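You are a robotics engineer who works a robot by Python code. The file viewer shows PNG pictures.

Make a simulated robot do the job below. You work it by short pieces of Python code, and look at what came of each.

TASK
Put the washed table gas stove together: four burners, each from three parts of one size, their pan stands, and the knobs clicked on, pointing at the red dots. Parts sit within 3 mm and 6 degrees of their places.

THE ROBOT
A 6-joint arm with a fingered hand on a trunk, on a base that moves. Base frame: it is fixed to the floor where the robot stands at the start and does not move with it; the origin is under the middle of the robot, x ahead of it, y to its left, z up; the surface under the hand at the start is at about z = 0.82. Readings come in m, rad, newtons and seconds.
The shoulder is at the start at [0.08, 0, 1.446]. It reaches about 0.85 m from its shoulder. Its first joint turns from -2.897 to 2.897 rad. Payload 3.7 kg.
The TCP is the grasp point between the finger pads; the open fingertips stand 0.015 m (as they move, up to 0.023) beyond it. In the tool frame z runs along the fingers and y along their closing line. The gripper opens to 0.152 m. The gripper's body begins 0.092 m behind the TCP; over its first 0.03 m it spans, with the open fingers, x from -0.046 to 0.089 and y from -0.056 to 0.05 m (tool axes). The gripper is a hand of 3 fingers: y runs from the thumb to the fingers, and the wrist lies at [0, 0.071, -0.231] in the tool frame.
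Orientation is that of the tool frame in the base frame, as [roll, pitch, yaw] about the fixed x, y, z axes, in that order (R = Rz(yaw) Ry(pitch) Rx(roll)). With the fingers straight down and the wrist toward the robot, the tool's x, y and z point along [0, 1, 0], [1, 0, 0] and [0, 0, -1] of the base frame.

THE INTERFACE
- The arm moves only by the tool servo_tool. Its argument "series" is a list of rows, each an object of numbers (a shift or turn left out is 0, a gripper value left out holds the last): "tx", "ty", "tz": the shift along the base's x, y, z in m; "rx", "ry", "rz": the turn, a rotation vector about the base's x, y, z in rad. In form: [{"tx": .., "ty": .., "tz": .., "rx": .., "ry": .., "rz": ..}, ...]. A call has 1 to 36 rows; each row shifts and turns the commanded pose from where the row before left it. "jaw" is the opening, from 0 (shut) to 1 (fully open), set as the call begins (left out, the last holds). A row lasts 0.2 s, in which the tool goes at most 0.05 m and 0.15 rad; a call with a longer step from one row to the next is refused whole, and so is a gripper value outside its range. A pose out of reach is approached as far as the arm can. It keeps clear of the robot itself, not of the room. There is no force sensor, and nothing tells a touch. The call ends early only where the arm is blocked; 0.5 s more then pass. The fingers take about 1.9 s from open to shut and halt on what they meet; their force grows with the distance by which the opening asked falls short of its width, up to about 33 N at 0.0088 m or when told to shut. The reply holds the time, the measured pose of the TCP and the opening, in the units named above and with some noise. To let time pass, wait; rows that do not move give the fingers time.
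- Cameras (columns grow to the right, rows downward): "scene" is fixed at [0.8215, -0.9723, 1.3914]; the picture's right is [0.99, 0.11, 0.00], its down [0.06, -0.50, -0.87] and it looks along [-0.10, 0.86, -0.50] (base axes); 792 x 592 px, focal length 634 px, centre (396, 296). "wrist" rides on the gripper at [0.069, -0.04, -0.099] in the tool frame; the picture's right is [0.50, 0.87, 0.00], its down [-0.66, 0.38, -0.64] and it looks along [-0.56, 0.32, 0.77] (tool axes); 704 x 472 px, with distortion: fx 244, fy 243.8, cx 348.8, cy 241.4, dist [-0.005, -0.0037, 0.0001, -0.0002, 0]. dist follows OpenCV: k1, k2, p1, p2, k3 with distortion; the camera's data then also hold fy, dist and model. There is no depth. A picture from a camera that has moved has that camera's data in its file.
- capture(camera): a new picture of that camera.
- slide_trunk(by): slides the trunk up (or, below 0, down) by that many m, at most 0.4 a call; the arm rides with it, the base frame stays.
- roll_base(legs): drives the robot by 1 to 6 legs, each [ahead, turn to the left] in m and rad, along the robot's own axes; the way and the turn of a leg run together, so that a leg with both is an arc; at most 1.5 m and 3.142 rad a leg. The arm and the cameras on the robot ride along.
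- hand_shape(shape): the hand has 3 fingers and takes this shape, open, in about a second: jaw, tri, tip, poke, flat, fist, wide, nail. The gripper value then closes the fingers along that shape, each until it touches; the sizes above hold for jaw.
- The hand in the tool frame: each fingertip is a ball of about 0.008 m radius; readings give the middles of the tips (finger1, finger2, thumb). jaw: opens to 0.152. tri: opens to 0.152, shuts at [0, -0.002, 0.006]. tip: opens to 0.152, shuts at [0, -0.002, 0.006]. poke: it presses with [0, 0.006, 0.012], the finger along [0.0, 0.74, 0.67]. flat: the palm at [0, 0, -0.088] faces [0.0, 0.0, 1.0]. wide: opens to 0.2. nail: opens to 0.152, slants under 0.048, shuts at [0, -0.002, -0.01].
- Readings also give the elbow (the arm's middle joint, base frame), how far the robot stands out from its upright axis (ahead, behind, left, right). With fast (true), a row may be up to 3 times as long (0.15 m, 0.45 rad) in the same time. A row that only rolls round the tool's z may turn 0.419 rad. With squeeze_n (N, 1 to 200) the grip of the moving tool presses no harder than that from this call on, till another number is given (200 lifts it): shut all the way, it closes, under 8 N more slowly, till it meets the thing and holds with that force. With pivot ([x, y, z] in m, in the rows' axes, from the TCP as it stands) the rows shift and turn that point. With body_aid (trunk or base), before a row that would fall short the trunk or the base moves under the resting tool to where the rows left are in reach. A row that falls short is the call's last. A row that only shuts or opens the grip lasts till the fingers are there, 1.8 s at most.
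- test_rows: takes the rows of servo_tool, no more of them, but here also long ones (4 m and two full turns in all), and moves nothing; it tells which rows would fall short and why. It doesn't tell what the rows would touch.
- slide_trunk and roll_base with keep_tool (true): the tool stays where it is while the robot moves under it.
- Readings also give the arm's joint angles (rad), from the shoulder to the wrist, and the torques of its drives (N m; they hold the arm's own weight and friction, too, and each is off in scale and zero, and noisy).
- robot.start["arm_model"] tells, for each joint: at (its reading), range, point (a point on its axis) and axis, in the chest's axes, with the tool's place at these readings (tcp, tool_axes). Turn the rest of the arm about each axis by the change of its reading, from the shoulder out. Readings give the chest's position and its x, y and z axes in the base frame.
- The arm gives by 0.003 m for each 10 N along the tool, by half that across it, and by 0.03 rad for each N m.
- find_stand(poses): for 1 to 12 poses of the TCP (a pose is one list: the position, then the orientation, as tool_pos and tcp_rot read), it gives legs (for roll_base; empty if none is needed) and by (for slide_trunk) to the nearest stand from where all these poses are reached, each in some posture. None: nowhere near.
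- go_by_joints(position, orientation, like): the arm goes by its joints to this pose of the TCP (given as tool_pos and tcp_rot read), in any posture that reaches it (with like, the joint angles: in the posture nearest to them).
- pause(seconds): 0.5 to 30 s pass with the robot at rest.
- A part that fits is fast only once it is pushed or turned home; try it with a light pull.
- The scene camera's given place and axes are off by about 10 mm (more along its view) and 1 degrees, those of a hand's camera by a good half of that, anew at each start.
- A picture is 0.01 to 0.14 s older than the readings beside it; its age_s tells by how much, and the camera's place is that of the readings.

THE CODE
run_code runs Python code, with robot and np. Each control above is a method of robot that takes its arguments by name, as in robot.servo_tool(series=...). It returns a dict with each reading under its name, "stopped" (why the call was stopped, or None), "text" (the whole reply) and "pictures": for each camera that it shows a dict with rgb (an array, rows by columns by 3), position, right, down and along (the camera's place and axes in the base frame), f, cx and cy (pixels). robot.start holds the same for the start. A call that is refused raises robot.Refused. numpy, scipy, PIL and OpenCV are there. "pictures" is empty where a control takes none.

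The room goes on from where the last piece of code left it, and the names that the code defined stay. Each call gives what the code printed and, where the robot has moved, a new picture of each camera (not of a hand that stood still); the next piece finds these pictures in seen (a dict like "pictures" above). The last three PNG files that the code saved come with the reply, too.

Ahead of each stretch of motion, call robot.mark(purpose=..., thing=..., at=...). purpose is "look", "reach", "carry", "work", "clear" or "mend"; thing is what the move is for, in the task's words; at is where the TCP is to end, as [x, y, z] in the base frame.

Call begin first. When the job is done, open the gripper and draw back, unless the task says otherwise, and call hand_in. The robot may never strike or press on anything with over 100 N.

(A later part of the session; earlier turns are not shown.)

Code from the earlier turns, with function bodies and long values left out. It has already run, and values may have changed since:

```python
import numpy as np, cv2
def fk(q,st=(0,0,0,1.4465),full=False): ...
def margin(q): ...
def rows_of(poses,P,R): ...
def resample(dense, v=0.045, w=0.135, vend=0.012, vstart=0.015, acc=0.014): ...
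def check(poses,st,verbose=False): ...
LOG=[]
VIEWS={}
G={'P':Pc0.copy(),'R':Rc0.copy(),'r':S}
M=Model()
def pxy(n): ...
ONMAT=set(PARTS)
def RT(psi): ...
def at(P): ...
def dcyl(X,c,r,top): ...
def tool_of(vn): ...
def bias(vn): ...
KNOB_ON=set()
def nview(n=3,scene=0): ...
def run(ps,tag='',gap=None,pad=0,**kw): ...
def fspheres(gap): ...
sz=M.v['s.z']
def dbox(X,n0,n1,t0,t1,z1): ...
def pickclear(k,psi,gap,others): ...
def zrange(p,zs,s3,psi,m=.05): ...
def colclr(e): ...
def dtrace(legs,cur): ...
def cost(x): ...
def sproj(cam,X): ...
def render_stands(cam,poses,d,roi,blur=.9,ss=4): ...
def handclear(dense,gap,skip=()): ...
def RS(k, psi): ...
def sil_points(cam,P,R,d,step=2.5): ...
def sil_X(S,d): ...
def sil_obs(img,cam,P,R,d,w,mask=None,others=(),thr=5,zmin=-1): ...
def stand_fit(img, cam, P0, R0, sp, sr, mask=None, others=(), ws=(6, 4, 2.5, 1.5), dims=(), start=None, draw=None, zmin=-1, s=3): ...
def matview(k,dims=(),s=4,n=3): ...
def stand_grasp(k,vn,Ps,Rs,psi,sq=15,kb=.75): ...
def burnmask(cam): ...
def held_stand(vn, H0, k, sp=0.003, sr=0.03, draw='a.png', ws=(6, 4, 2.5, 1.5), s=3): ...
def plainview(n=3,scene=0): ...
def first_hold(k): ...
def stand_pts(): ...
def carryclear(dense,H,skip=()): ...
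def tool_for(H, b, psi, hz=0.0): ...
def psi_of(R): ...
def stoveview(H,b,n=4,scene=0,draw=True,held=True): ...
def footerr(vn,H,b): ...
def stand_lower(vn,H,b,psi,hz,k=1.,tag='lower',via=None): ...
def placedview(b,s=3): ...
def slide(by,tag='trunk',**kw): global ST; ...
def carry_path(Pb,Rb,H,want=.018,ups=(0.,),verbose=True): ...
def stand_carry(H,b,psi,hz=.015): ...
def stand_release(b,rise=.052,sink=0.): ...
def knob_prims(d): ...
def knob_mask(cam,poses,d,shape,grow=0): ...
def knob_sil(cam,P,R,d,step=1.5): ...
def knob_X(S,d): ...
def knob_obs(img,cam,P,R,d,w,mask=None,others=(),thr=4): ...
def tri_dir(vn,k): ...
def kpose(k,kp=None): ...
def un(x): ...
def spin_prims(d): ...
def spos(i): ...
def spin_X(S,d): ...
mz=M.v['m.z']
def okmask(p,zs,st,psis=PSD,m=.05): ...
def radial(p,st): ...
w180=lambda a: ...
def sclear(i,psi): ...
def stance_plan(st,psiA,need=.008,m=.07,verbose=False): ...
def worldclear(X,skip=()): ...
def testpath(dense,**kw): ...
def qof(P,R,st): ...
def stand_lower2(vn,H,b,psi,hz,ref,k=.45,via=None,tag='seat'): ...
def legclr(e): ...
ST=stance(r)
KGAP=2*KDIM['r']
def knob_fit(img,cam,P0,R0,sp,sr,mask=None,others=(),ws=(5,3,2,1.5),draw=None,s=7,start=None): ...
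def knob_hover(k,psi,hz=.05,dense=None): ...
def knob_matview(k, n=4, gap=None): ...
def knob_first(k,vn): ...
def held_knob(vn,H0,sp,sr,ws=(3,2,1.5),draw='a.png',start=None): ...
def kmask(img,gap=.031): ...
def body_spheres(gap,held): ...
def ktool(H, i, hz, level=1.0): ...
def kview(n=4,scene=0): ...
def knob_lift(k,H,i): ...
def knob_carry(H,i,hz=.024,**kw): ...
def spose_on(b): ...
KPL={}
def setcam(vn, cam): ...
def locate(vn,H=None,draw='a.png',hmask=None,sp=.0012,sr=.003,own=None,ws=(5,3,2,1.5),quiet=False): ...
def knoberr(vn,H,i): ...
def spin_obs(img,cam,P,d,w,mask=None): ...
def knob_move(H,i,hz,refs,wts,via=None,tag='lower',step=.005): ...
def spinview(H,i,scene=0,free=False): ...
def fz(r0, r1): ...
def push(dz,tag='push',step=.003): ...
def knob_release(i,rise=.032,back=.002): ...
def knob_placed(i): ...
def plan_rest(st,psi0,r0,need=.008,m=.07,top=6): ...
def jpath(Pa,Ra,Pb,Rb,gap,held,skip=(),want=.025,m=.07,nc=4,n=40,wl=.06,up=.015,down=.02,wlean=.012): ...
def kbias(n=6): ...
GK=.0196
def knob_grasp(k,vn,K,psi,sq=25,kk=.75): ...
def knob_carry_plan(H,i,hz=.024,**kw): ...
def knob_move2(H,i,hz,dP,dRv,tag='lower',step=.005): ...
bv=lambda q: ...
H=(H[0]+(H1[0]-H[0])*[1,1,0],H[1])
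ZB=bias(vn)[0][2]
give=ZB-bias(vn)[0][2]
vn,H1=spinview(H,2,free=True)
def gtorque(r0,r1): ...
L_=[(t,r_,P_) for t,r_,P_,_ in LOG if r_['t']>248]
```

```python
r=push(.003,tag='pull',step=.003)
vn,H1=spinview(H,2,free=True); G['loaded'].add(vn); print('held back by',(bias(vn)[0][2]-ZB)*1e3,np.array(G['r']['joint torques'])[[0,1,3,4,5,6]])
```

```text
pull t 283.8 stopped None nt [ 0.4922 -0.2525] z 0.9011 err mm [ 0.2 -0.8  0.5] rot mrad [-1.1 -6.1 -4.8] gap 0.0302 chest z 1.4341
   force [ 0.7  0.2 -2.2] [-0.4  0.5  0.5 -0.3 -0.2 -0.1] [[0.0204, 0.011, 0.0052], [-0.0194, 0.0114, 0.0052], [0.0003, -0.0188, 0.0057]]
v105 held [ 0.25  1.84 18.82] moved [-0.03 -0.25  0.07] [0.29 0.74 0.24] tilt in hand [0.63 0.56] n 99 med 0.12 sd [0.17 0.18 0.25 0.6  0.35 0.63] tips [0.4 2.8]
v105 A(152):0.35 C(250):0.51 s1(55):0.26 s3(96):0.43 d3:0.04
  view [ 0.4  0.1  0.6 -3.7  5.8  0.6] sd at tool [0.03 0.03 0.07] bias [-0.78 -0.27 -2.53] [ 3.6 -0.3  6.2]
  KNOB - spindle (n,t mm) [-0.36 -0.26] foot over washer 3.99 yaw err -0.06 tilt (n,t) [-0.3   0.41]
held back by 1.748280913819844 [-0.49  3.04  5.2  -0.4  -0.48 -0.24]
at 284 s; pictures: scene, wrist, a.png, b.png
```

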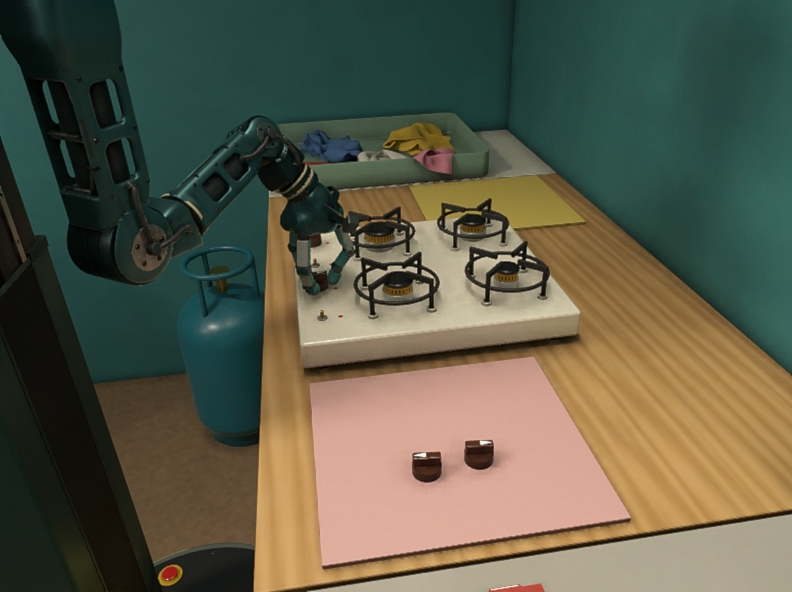

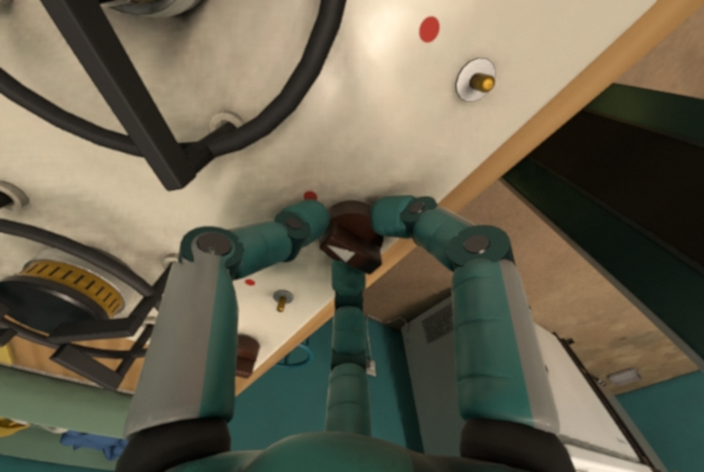

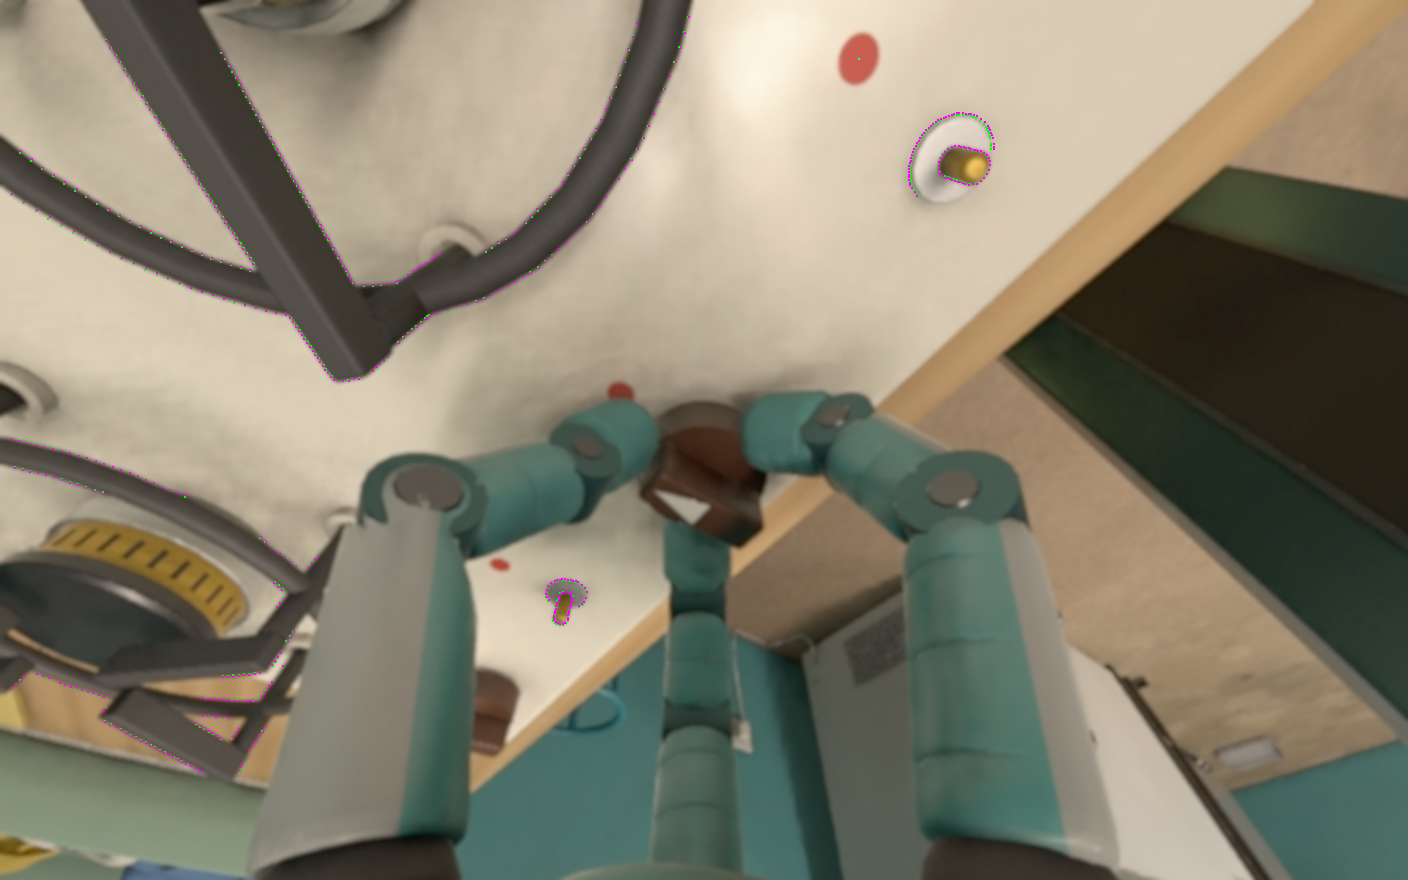

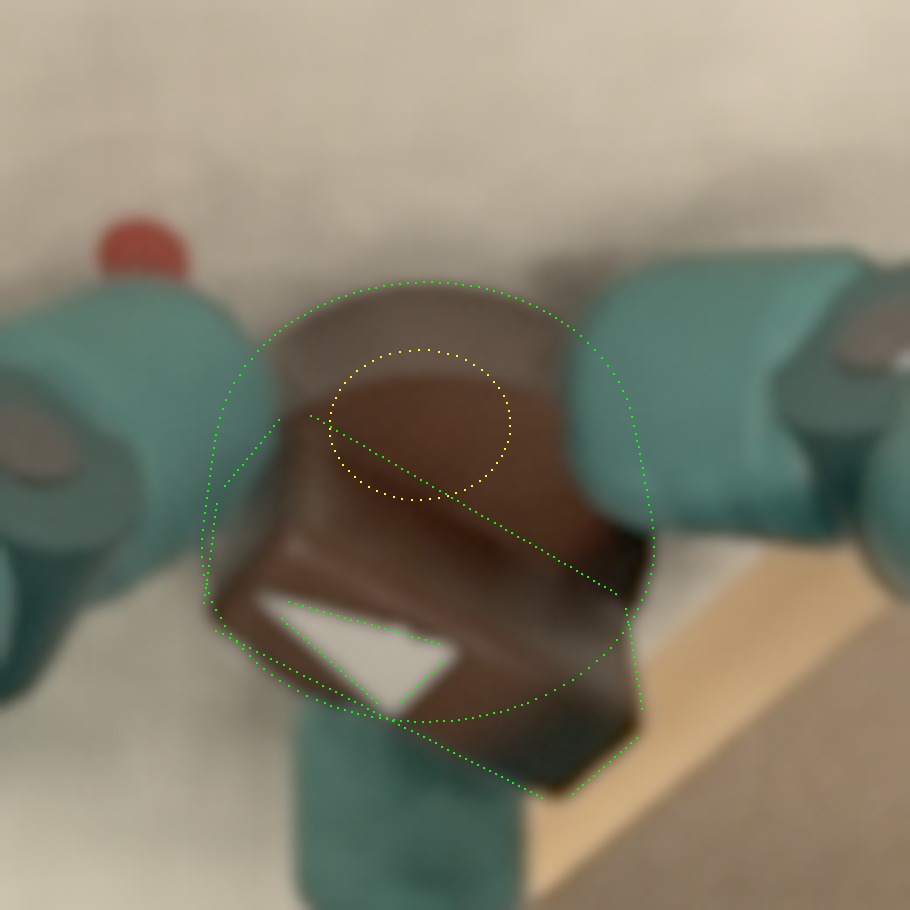

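```python
robot.mark(purpose='work',thing='knob',at=at(ktool(H,2,0)[0]))
RF=[r_ for t,r_,_,_ in LOG if r_['t']==279.6][0]; R0_=RF
r=push(-.0108,step=.003)
vn,H1=spinview(H,2,free=True); G['loaded'].add(vn); print('tool z over stove %.2f'%((tool_of(vn)[0][2]-sz)*1e3))
```

```text
push t 285.1 stopped None nt [ 0.4935 -0.2513] z 0.8966 err mm [1.1 0.7 6.8] rot mrad [ 4.6 -9.  -6.8] gap 0.0301 chest z 1.4342
   force [ 3.5  1.8 10. ] [-0.8 -4.5 -3.6  1.  -1.  -0.1] [[0.0204, 0.011, 0.0052], [-0.0194, 0.0114, 0.0052], [0.0003, -0.0188, 0.0057]]
v106 held [ 0.12  2.17 18.25] moved [-0.15  0.08 -0.51] [-0.46  0.25  0.02] tilt in hand [ 1.12 -0.19] n 96 med 0.13 sd [0.15 0.16 0.24 0.58 0.35 0.65] tips [0.4 2.8]
v106 A(160):0.29 C(230):0.50 s1(56):0.24 s3(106):0.39 d3:0.04
  view [ 0.7 -1.7  0.2 -3.7  6.   0.9] sd at tool [0.03 0.03 0.06] bias [-1.15 -0.91 -8.33] [0.3 2.1 5.6]
  KNOB - spindle (n,t mm) [-0.1   0.39] foot over washer -0.44 yaw err 0.17 tilt (n,t) [ 0.31 -0.13]
tool z over stove 19.70
at 285 s; pictures: scene, wrist, a.png, b.png
```

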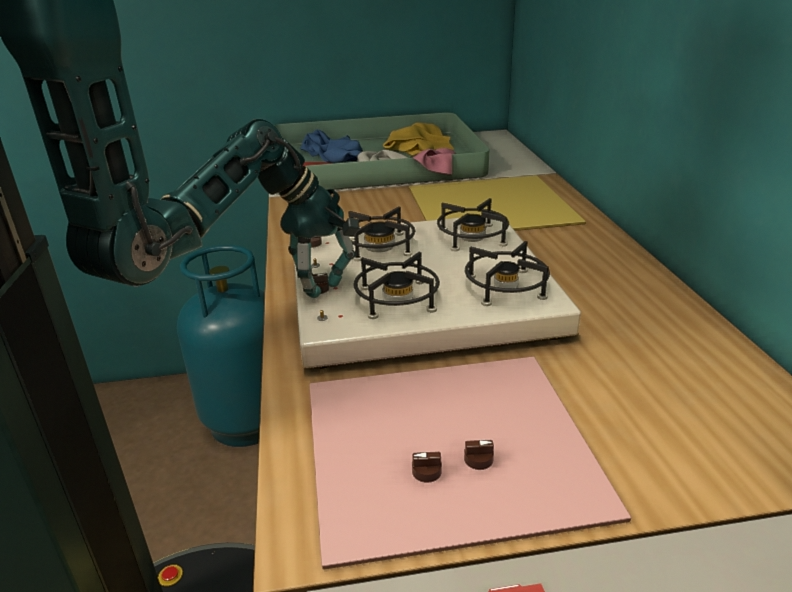

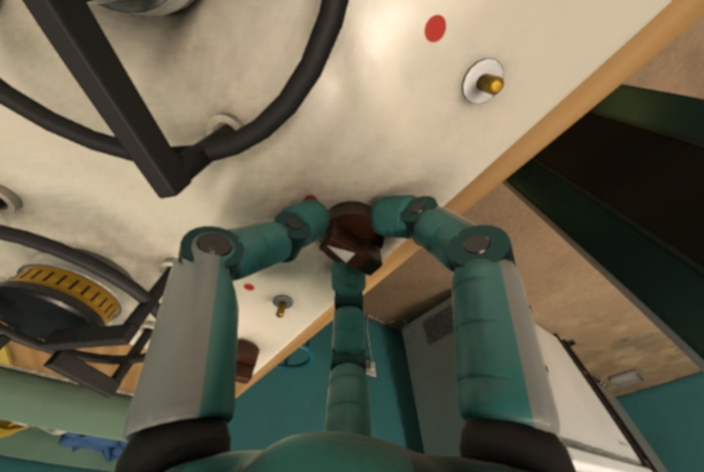

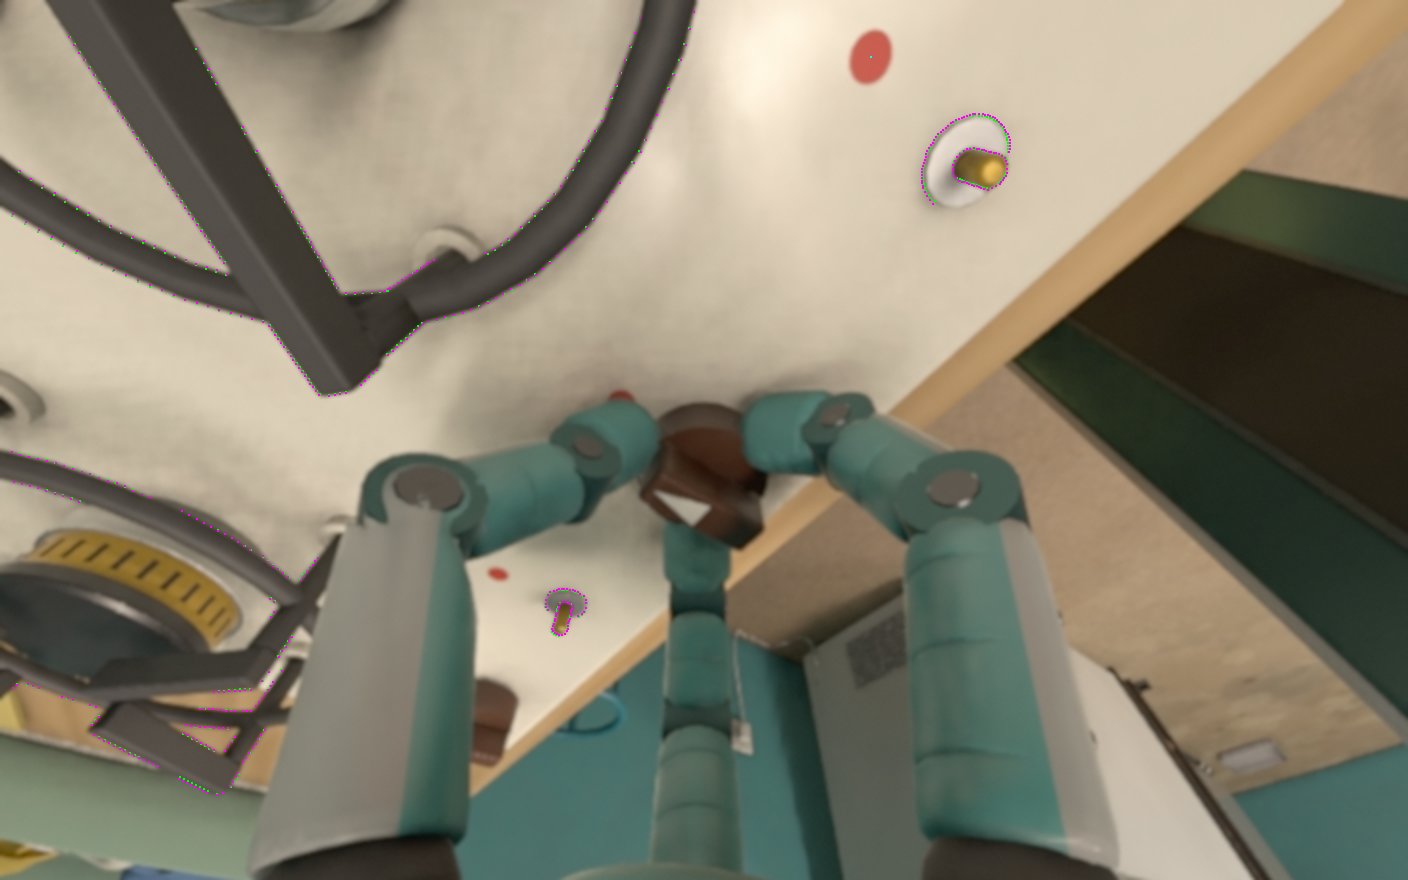

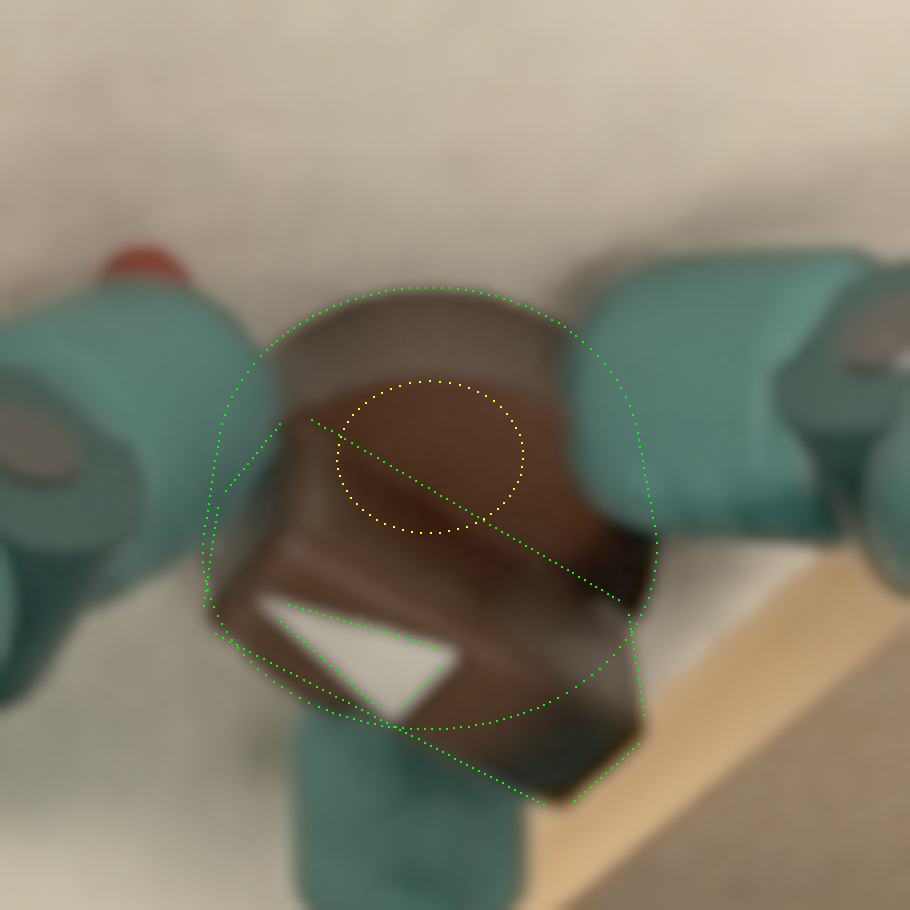

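```python
P_=G['P'].copy(); r=run([(P_+[0,0,z],G['R'].copy()) for z in (.003,.0055)],'ease')
P_=G['P'].copy(); r=run([(P_+[0,0,z],G['R'].copy()) for z in (0,0,.0015,.003,.0045)],'pull',gap=0,squeeze_n=1.2); print(r['fingertips'],fz(R0_,r)[0].round(1))
vn,H1=spinview(H,2,free=True); G['loaded'].add(vn); print('tool z over stove %.2f'%((tool_of(vn)[0][2]-sz)*1e3))
```

```text
ease t 286.0 stopped None nt [ 0.4939 -0.2511] z 0.8984 err mm [1.4 1.  3.1] rot mrad [ 0.8 -5.3 -4.8] gap 0.0302 chest z 1.4344
pull t 287.5 stopped None nt [ 0.4933 -0.2521] z 0.9013 err mm [ 1.2 -0.1  1.5] rot mrad [-0.1 -3.3 -5.9] gap 0.0304 chest z 1.4345
[[0.0212, 0.0117, 0.006], [-0.0219, 0.0127, 0.0061], [-0.0003, -0.0233, 0.0056]] [-0.   0.7 -3.1]
v107 held [-0.99  1.84 23.04] moved [-1.27 -0.25  4.28] [-0.5   0.11 -0.29] tilt in hand [ 1.27 -0.24] n 98 med 0.12 sd [0.17 0.15 0.26 0.65 0.31 0.66] tips [-0.6  1. ]
v107 A(152):0.35 C(249):0.51 s1(55):0.24 s3(96):0.42 d3:0.05
  view [ 0.5  0.6 -1.  -4.4  5.1 -0.3] sd at tool [0.03 0.03 0.07] bias [-1.28  0.1  -3.14] [ 6.1 -1.7  6. ]
  KNOB - spindle (n,t mm) [-0.2   0.35] foot over washer -0.43 yaw err 0.46 tilt (n,t) [ 0.68 -0.02]
tool z over stove 24.51
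at 287 s; pictures: scene, wrist, a.png, b.png
```

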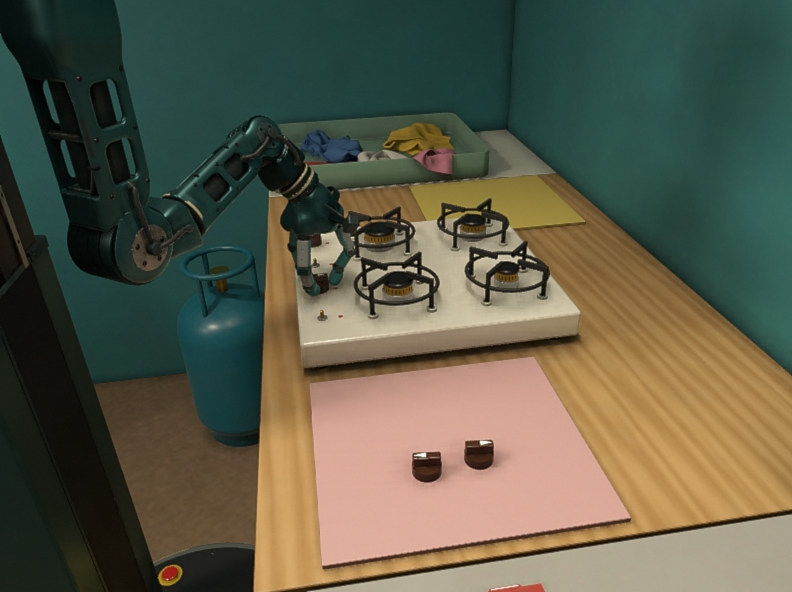

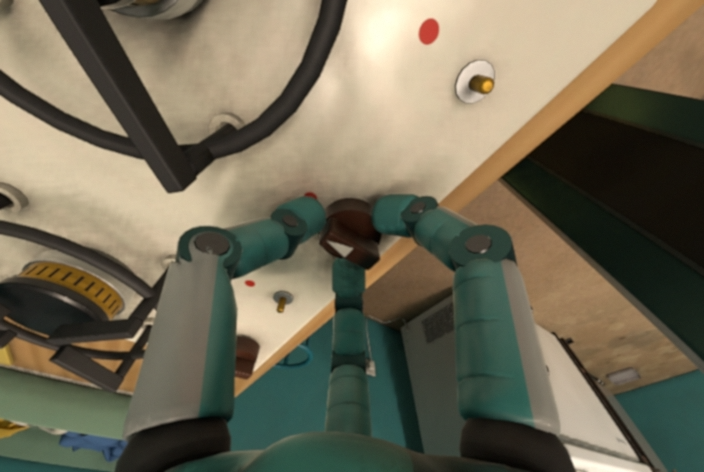

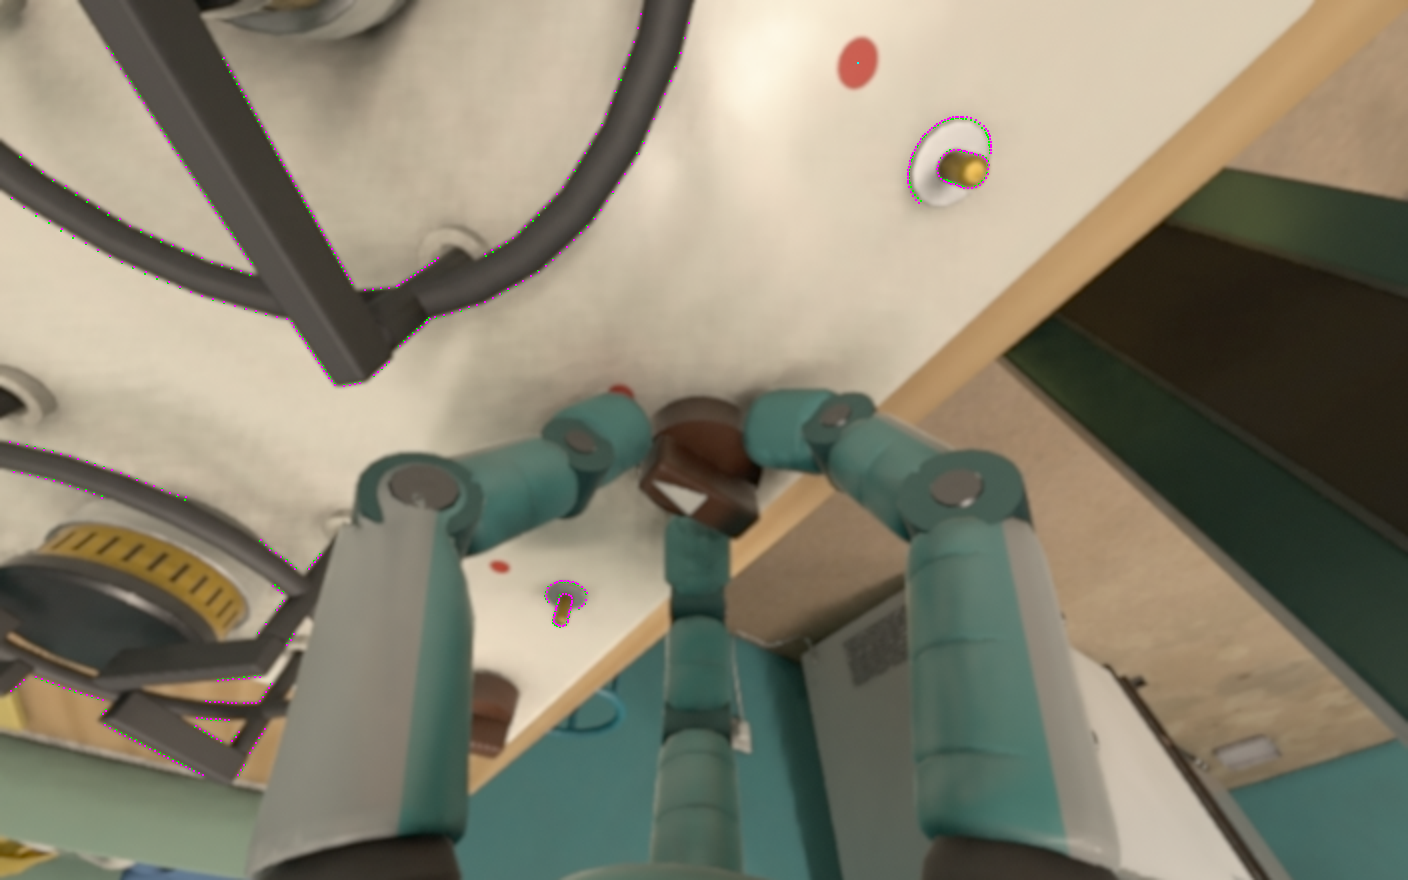

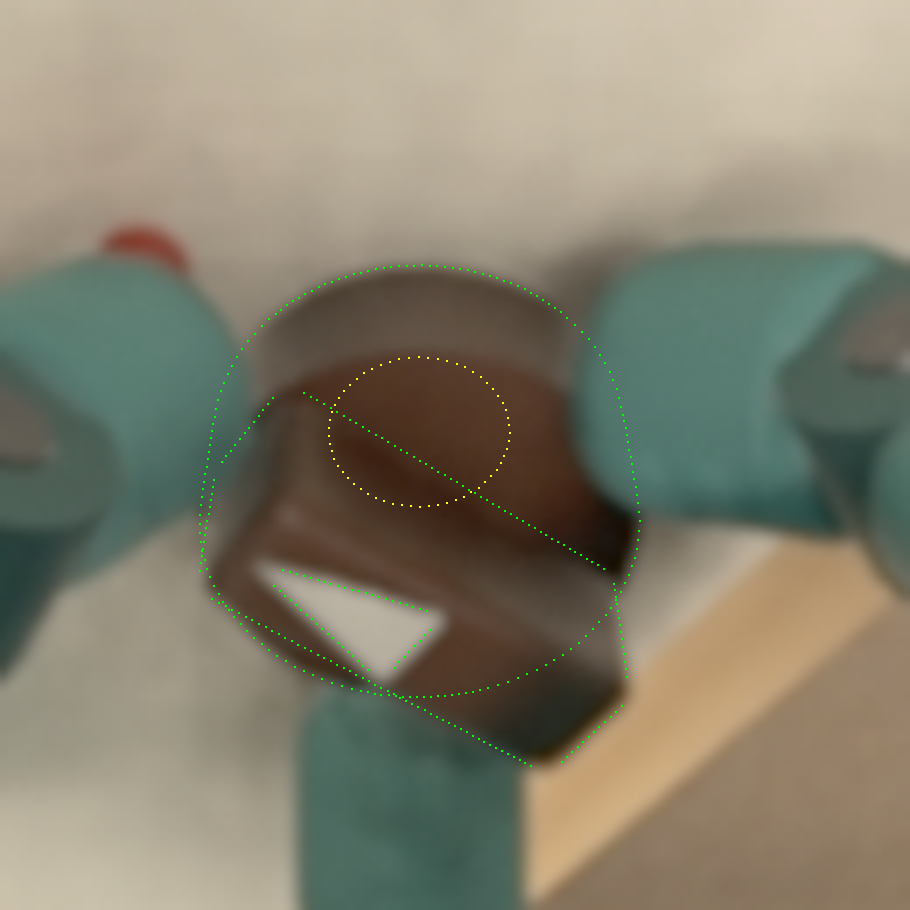

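```python
import inspect
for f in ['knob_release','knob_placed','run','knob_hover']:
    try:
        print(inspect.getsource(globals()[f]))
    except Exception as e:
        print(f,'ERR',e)
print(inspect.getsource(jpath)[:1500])
print(G['P'],psi_of(G['R']),G['r']['finger_gap'],KPL.keys(),KNOB_ON,ONMAT)
```

```text
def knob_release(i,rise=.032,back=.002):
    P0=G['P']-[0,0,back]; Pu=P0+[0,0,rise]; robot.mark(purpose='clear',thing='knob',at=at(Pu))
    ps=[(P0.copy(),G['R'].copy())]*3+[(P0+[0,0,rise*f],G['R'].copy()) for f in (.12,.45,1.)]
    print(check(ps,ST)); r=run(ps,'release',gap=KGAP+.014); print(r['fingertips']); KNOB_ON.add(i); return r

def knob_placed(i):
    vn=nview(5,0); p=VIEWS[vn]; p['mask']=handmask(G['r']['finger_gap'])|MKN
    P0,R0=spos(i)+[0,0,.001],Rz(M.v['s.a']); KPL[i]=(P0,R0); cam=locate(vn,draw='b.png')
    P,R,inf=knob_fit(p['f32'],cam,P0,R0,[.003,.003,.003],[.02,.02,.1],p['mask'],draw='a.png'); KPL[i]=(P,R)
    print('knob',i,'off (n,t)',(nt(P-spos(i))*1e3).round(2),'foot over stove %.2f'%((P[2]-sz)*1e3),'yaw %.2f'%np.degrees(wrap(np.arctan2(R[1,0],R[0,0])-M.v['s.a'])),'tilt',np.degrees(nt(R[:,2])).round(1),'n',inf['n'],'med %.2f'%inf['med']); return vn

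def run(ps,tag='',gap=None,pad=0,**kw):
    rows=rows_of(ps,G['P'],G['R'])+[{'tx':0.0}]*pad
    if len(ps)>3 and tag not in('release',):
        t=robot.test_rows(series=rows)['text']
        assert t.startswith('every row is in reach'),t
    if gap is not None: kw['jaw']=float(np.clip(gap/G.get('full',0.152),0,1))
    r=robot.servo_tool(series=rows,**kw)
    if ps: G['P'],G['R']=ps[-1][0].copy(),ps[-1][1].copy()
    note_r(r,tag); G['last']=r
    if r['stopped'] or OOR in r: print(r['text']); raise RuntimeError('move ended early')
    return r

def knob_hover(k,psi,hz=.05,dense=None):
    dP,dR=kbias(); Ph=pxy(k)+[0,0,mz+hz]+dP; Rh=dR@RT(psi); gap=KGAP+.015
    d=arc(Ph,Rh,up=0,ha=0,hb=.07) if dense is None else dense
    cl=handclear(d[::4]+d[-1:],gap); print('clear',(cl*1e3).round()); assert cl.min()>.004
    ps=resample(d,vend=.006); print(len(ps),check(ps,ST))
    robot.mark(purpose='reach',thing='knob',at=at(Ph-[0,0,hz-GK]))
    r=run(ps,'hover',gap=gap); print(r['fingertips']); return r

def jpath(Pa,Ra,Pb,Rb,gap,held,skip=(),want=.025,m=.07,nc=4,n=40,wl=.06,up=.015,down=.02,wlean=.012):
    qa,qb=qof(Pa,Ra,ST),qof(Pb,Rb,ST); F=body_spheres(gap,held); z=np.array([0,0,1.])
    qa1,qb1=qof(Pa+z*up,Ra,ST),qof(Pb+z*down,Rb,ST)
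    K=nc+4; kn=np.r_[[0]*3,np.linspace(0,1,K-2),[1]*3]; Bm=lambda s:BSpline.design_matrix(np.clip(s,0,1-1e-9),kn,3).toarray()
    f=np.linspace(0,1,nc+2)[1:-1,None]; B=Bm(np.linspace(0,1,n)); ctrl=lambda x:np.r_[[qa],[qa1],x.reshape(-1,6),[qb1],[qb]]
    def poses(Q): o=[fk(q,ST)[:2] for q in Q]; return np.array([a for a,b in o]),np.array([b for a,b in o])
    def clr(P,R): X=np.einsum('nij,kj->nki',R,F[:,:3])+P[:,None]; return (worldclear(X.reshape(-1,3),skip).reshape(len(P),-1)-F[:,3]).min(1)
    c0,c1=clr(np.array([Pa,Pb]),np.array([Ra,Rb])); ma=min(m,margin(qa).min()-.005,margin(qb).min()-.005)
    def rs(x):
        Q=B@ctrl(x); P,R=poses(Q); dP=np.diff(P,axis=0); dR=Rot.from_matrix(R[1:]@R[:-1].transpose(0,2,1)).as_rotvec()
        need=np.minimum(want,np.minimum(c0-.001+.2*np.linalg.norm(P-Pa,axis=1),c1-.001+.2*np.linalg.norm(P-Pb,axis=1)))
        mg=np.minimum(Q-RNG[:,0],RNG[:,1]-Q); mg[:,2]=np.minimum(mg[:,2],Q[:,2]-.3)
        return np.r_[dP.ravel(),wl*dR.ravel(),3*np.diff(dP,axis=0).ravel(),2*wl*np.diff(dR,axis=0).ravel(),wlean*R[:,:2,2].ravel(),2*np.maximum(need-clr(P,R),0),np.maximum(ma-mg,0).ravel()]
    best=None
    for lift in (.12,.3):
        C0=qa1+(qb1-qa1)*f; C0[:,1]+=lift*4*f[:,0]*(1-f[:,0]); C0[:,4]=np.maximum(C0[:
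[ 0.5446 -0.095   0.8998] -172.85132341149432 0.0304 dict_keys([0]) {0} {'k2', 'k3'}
at 287 s; pictures: none, as the robot has not moved
```

```python
def knob_release(i,rise=.032,back=.002):
    P0=G['P']-[0,0,back]; Pu=P0+[0,0,rise]; robot.mark(purpose='clear',thing='knob',at=at(Pu))
    ps=[(P0.copy(),G['R'].copy())]*3+[(P0+[0,0,rise*f],G['R'].copy()) for f in (.12,.45,1.)]
    print(check(ps,ST)); r=run(ps,'release',gap=KGAP+.014,squeeze_n=25); print(r['fingertips']); KNOB_ON.add(i); return r
r=knob_release(2,rise=.028,back=0)
vn=knob_placed(2)
```

```text
(np.float64(0.211), np.float64(0.392))
release t 290.1 stopped None nt [ 0.4913 -0.2545] z 0.9300 err mm [-0.  -3.   2.2] rot mrad [ 0.2 -6.6 -6.8] gap 0.0484 chest z 1.4345
[[0.0271, 0.0161, 0.0059], [-0.0284, 0.0167, 0.0061], [0.0004, -0.0326, 0.0057]]
v108 A(114):0.28 C(270):0.34 s1(29):0.31 s3(67):0.55 d2:0.24 d3:0.26
  view [ 1.5  0.2  0.5 -1.6  3.3 -0.7] sd at tool [0.04 0.04 0.11] bias [-0.56  1.16 -3.7 ] [4.6 2.  6.4]
knob 2 off (n,t) [-0.25  0.39] foot over stove 1.16 yaw 0.18 tilt [0.5 0.3] n 82 med 0.12
at 290 s; pictures: scene, wrist, b.png, a.png
```

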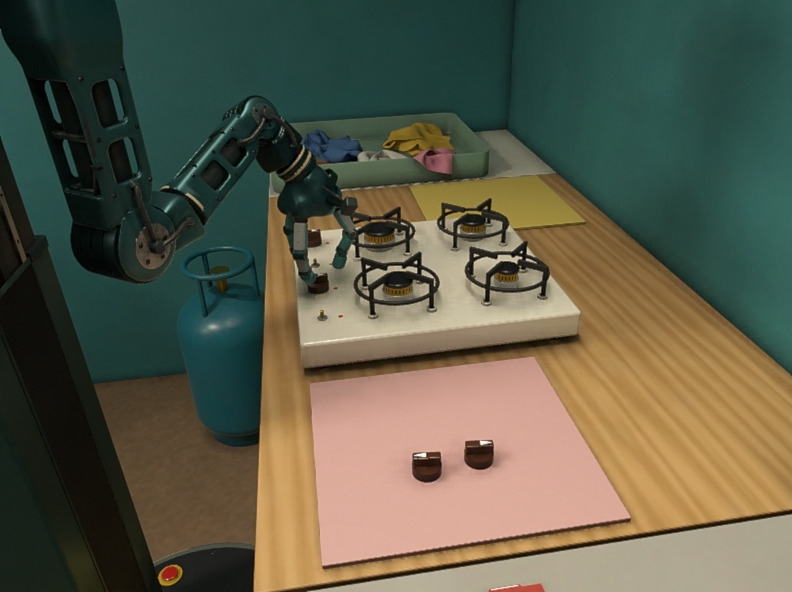

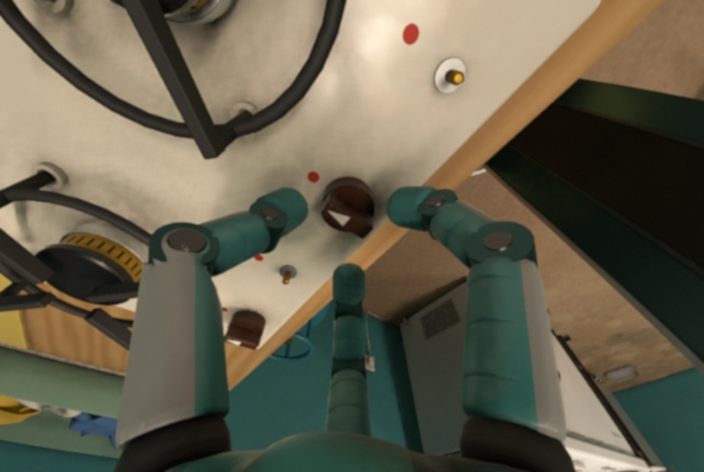

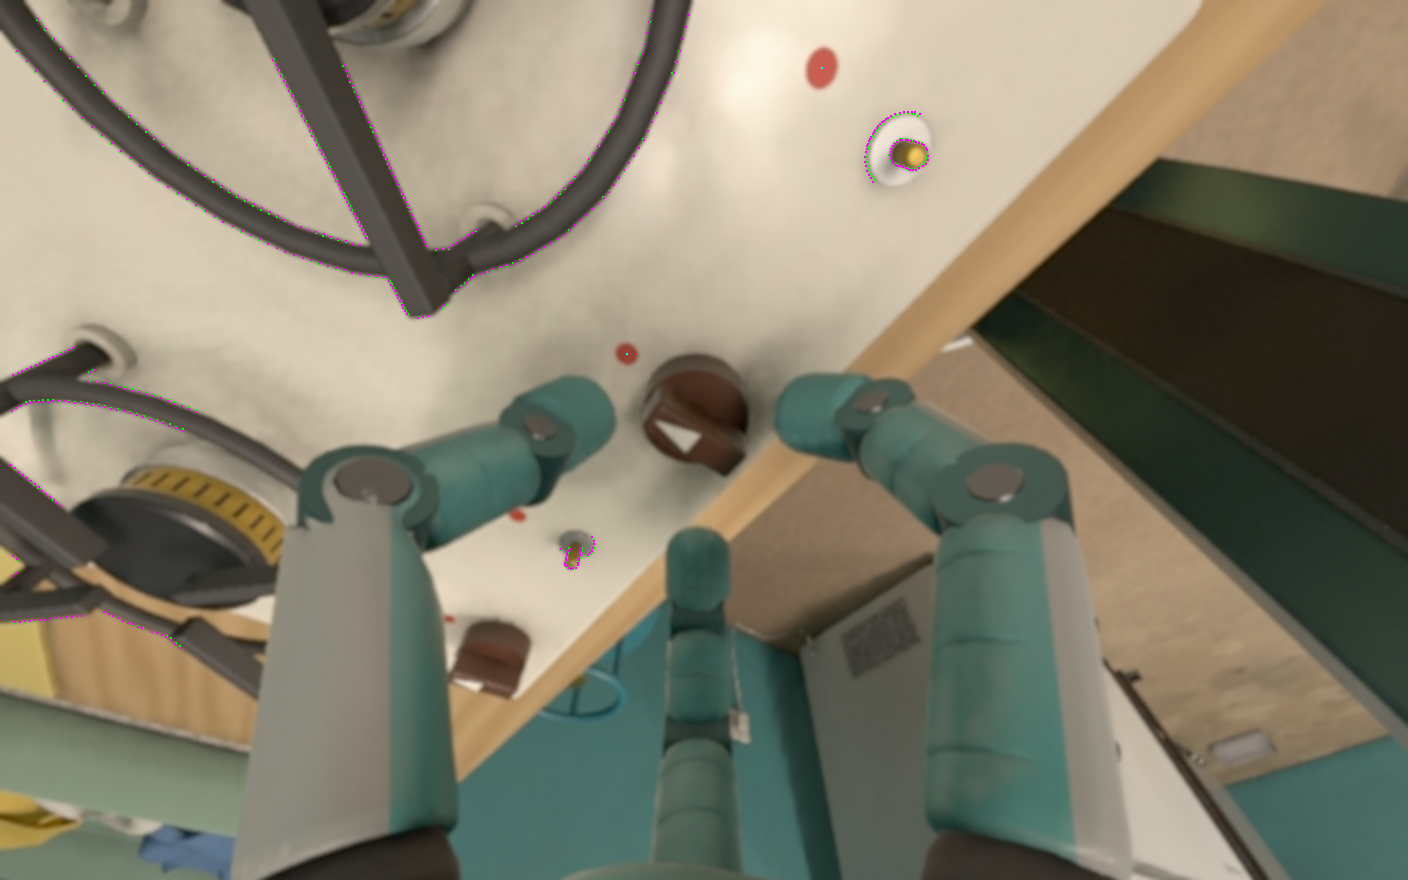

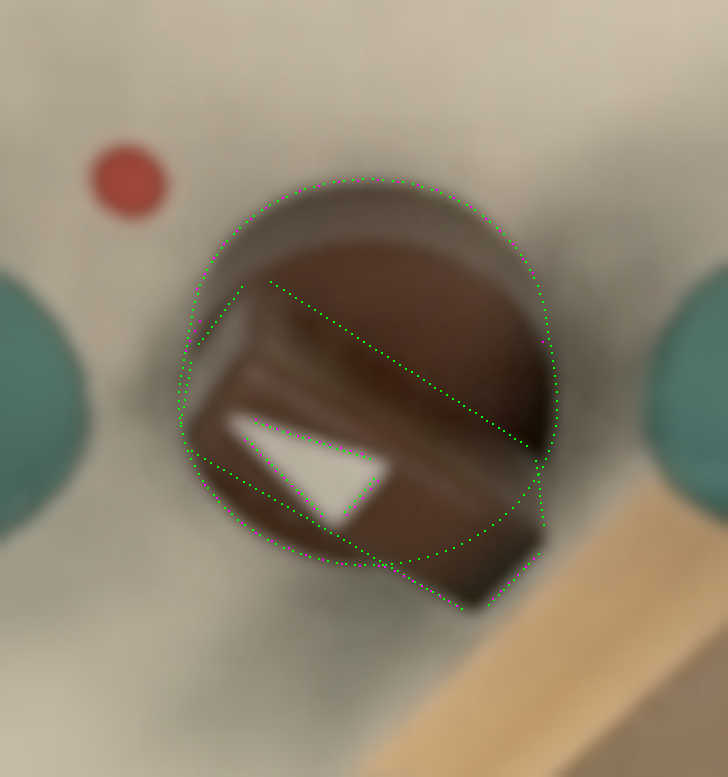

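```python
k='k2'; psi=100; i=1
dP,_=kbias(); print(dP*1e3)
Ph=pxy(k)+[0,0,mz+.05]+dP*[.5,.5,1]
d=jpath(G['P'],G['R'],Ph,RT(psi),KGAP+.015,False); ps=resample(d,vend=.006)
print(len(ps),check(ps,ST),robot.test_rows(series=rows_of(ps,G['P'],G['R']))['text'][:80])
print([round(psi_of(R_)) for _,R_ in ps])
```

```text
[-0.7813  0.1469 -4.1636]
len 0.419 direct 0.398 top 0.945 lean 3 margin 0.075 clear [ 9 18 21 25 24 36 36 34 32 47 69 57 35 24 21] 9 min mid 22
[[0.492, -0.252, 0.928], [0.491, -0.272, 0.942], [0.492, -0.316, 0.945], [0.5, -0.36, 0.944], [0.512, -0.402, 0.938], [0.527, -0.446, 0.929], [0.543, -0.491, 0.921], [0.557, -0.534, 0.911], [0.573, -0.576, 0.902], [0.588, -0.616, 0.891]]
14 (np.float64(0.076), np.float64(0.463)) every row is in reach
fingertips at the last pose, as now bent (base frame): [[0
[-176, 178, 171, 163, 156, 149, 141, 134, 127, 119, 112, 105, 101, 100]
at 290 s; pictures: scene, wrist
```

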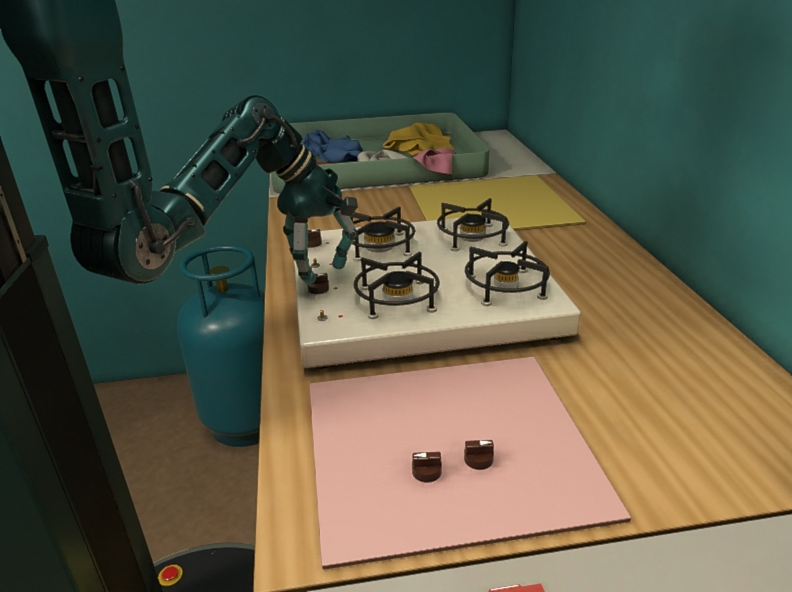

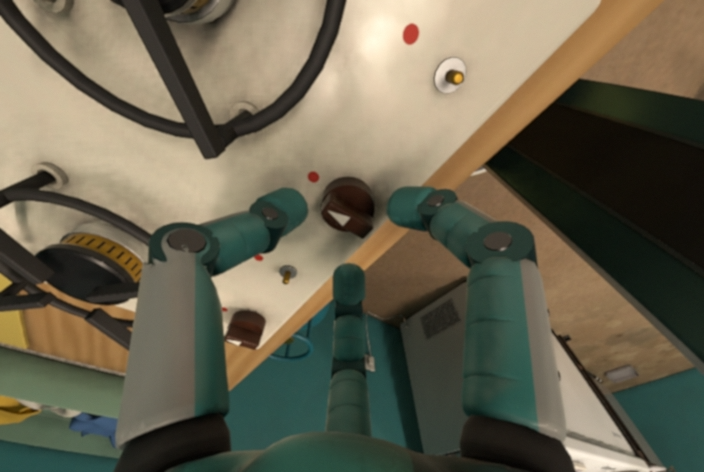

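```python
for kk_,ps_,ii in (('k2',100,1),('k3',-95,3),('k2',100,3),('k3',-95,1)):
    P_,R_=kpose(kk_); Rt=RT(ps_); Pt=P_+[0,0,GK]; H_=(Rt.T@(P_-Pt),Rt.T@R_)
    Pk,Rk=ktool(H_,ii,0)
    q=qof(Pk,Rk,ST)
    print(kk_,ii,'psi %.0f'%psi_of(Rk),'margin',margin(q).round(2),'clear',(handclear([(Pk,Rk),(Pk+[0,0,.015],Rk),(Pk+[0,0,.03],Rk)],KGAP+.014)*1e3).round())
```

```text
k2 1 psi -72 margin [2.04 0.44 0.83 2.24 0.51 0.92] clear [-1. 14. 23.]
k3 3 psi -87 margin [2.61 0.14 0.51 2.17 0.31 1.14] clear [-1. 14. 23.]
k2 3 psi -72 margin [2.61 0.19 0.55 2.13 0.15 1.33] clear [-1. 11. 18.]
k3 1 psi -87 margin [2.01 0.4  0.77 2.36 0.65 0.67] clear [-1. 14. 29.]
at 290 s; pictures: none, as the robot has not moved
```

```python
k='k2'; psi=100; i=1
robot.mark(purpose='reach',thing='knob',at=at(Ph-[0,0,.05-GK]))
r=run(ps,'hover',gap=KGAP+.015); print(r['fingertips'])
vn,K=knob_matview(k)
```

```text
hover t 293.3 stopped None nt [ 0.594  -0.6325] z 0.8751 err mm [0.6 0.3 3.2] rot mrad [-3.7 -0.7 -8.8] gap 0.0485 chest z 1.4345
[[0.0295, 0.0174, 0.006], [-0.0284, 0.0167, 0.0061], [0.0004, -0.0326, 0.0057]]
v109 k2 shift [-0.73  0.01  0.02] rot [ 0.02 -0.08  0.19] n 80 med 0.19 sd [0.15 0.16 0.38 0.21 0.21 0.86]
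v109 k3 shift [-0.06  0.33 -0.82] rot [-0.03 -0.03  0.85] n 70 med 0.12 sd [0.34 0.31 0.41 0.21 0.22 0.73]
knob - tool [ -1.9  -1.  -50.6] bias [-1.5 -0.8 -4.8] [ 4.8 -1.7  7.7]
at 293 s; pictures: scene, wrist, a.png
```

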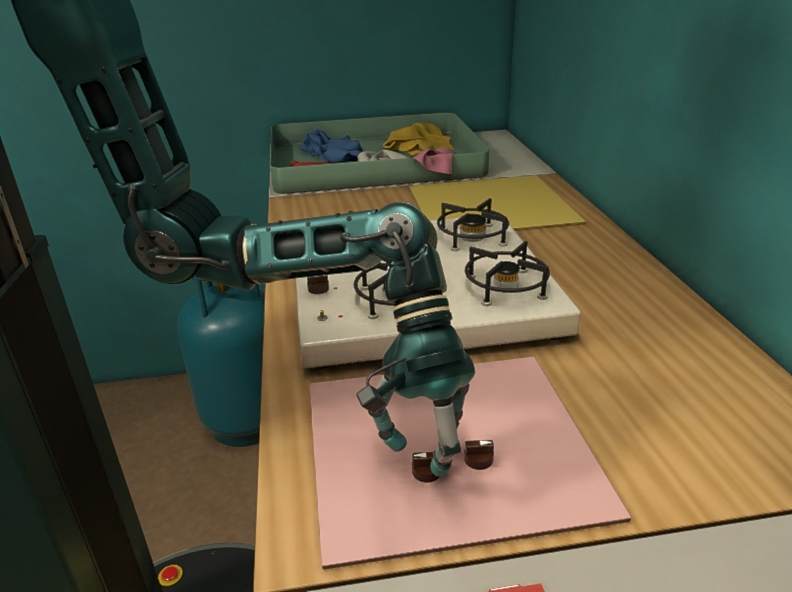

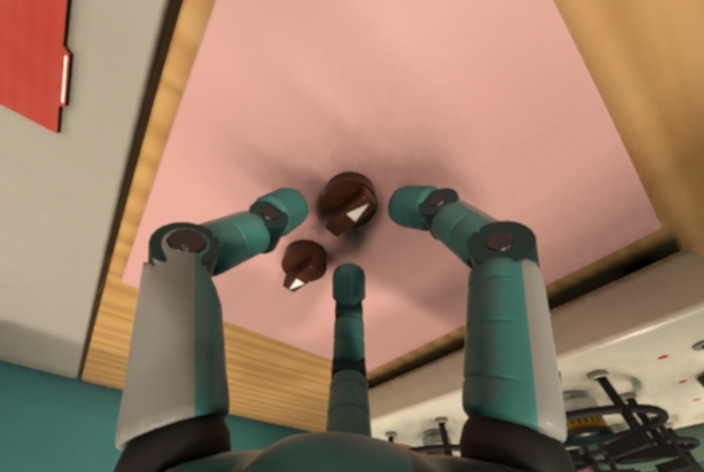

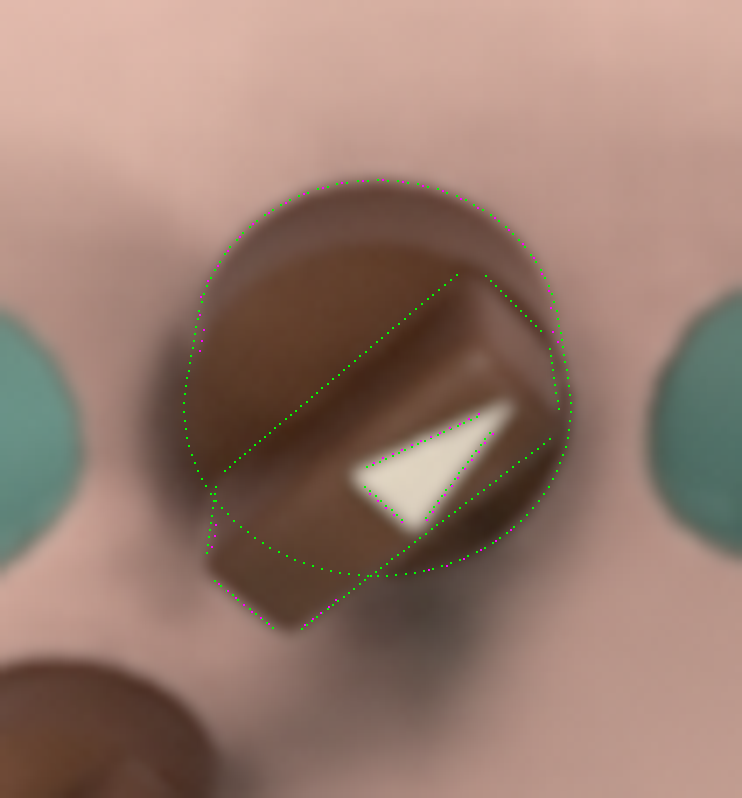

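```python
Pg=K[0]+[0,0,GK]; F=fspheres(KGAP+.015); X=F[:,:3]@RT(psi).T+Pg
P3,R3=kpose('k3'); Y=(X-P3)@R3
c3=min((dcyl(X,P3*[1,1,0],.018,mz+.013)-F[:,3]).min(),(np.linalg.norm(np.maximum(np.c_[abs(Y[:,0])-.017,abs(Y[:,1])-.006,Y[:,2]-.027],0),axis=1)-F[:,3]).min())
print('clear of k3 %.1f mm'%(c3*1e3)); assert c3>.003
r=knob_grasp(k,vn,K,psi)
vn=nview(4,0); H=knob_first(k,vn); G['loaded'].add(vn)
```

```text
clear of k3 10.6 mm
clear [19. 18. 18. 17. 17. 16. 15. 14. 11.  6.  2.]
4 (np.float64(0.418), np.float64(0.483))
down t 294.6 stopped None nt [ 0.592  -0.6329] z 0.8441 err mm [0.7 0.1 1.9] rot mrad [-11.1   1.2  -6. ] gap 0.0485 chest z 1.4342
shut t 296.1 stopped None nt [ 0.5919 -0.6329] z 0.8439 err mm [0.6 0.1 1.7] rot mrad [-11.1   1.2  -6. ] gap 0.0291 chest z 1.4342
[[0.019, 0.0108, 0.0053], [-0.0189, 0.0108, 0.0045], [0.0001, -0.0212, 0.0064]]
   k3 shift [ 0.03  0.76 -1.23] sd z 0.26 82
mat dz -1.08 foot by mat 19.84
v110 held [ 0.61 -0.04 17.72] moved [ 0.61 -0.04 -2.12] [-1.31 -0.05  1.  ] tilt in hand [ 0.19 -1.59] n 90 med 0.12 sd [0.22 0.16 0.34 0.45 0.56 0.84] tips [0.1 0.4]
v110 held [-0.14  0.12 19.11] moved [-0.14  0.12 -0.73] [-0.34  0.09  1.89] tilt in hand [ 0.05 -0.61] n 87 med 0.17 sd [0.17 0.16 0.27 0.41 0.42 0.77] tips [0.1 0.4]
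at 296 s; pictures: scene, wrist, b.png, a.png
```

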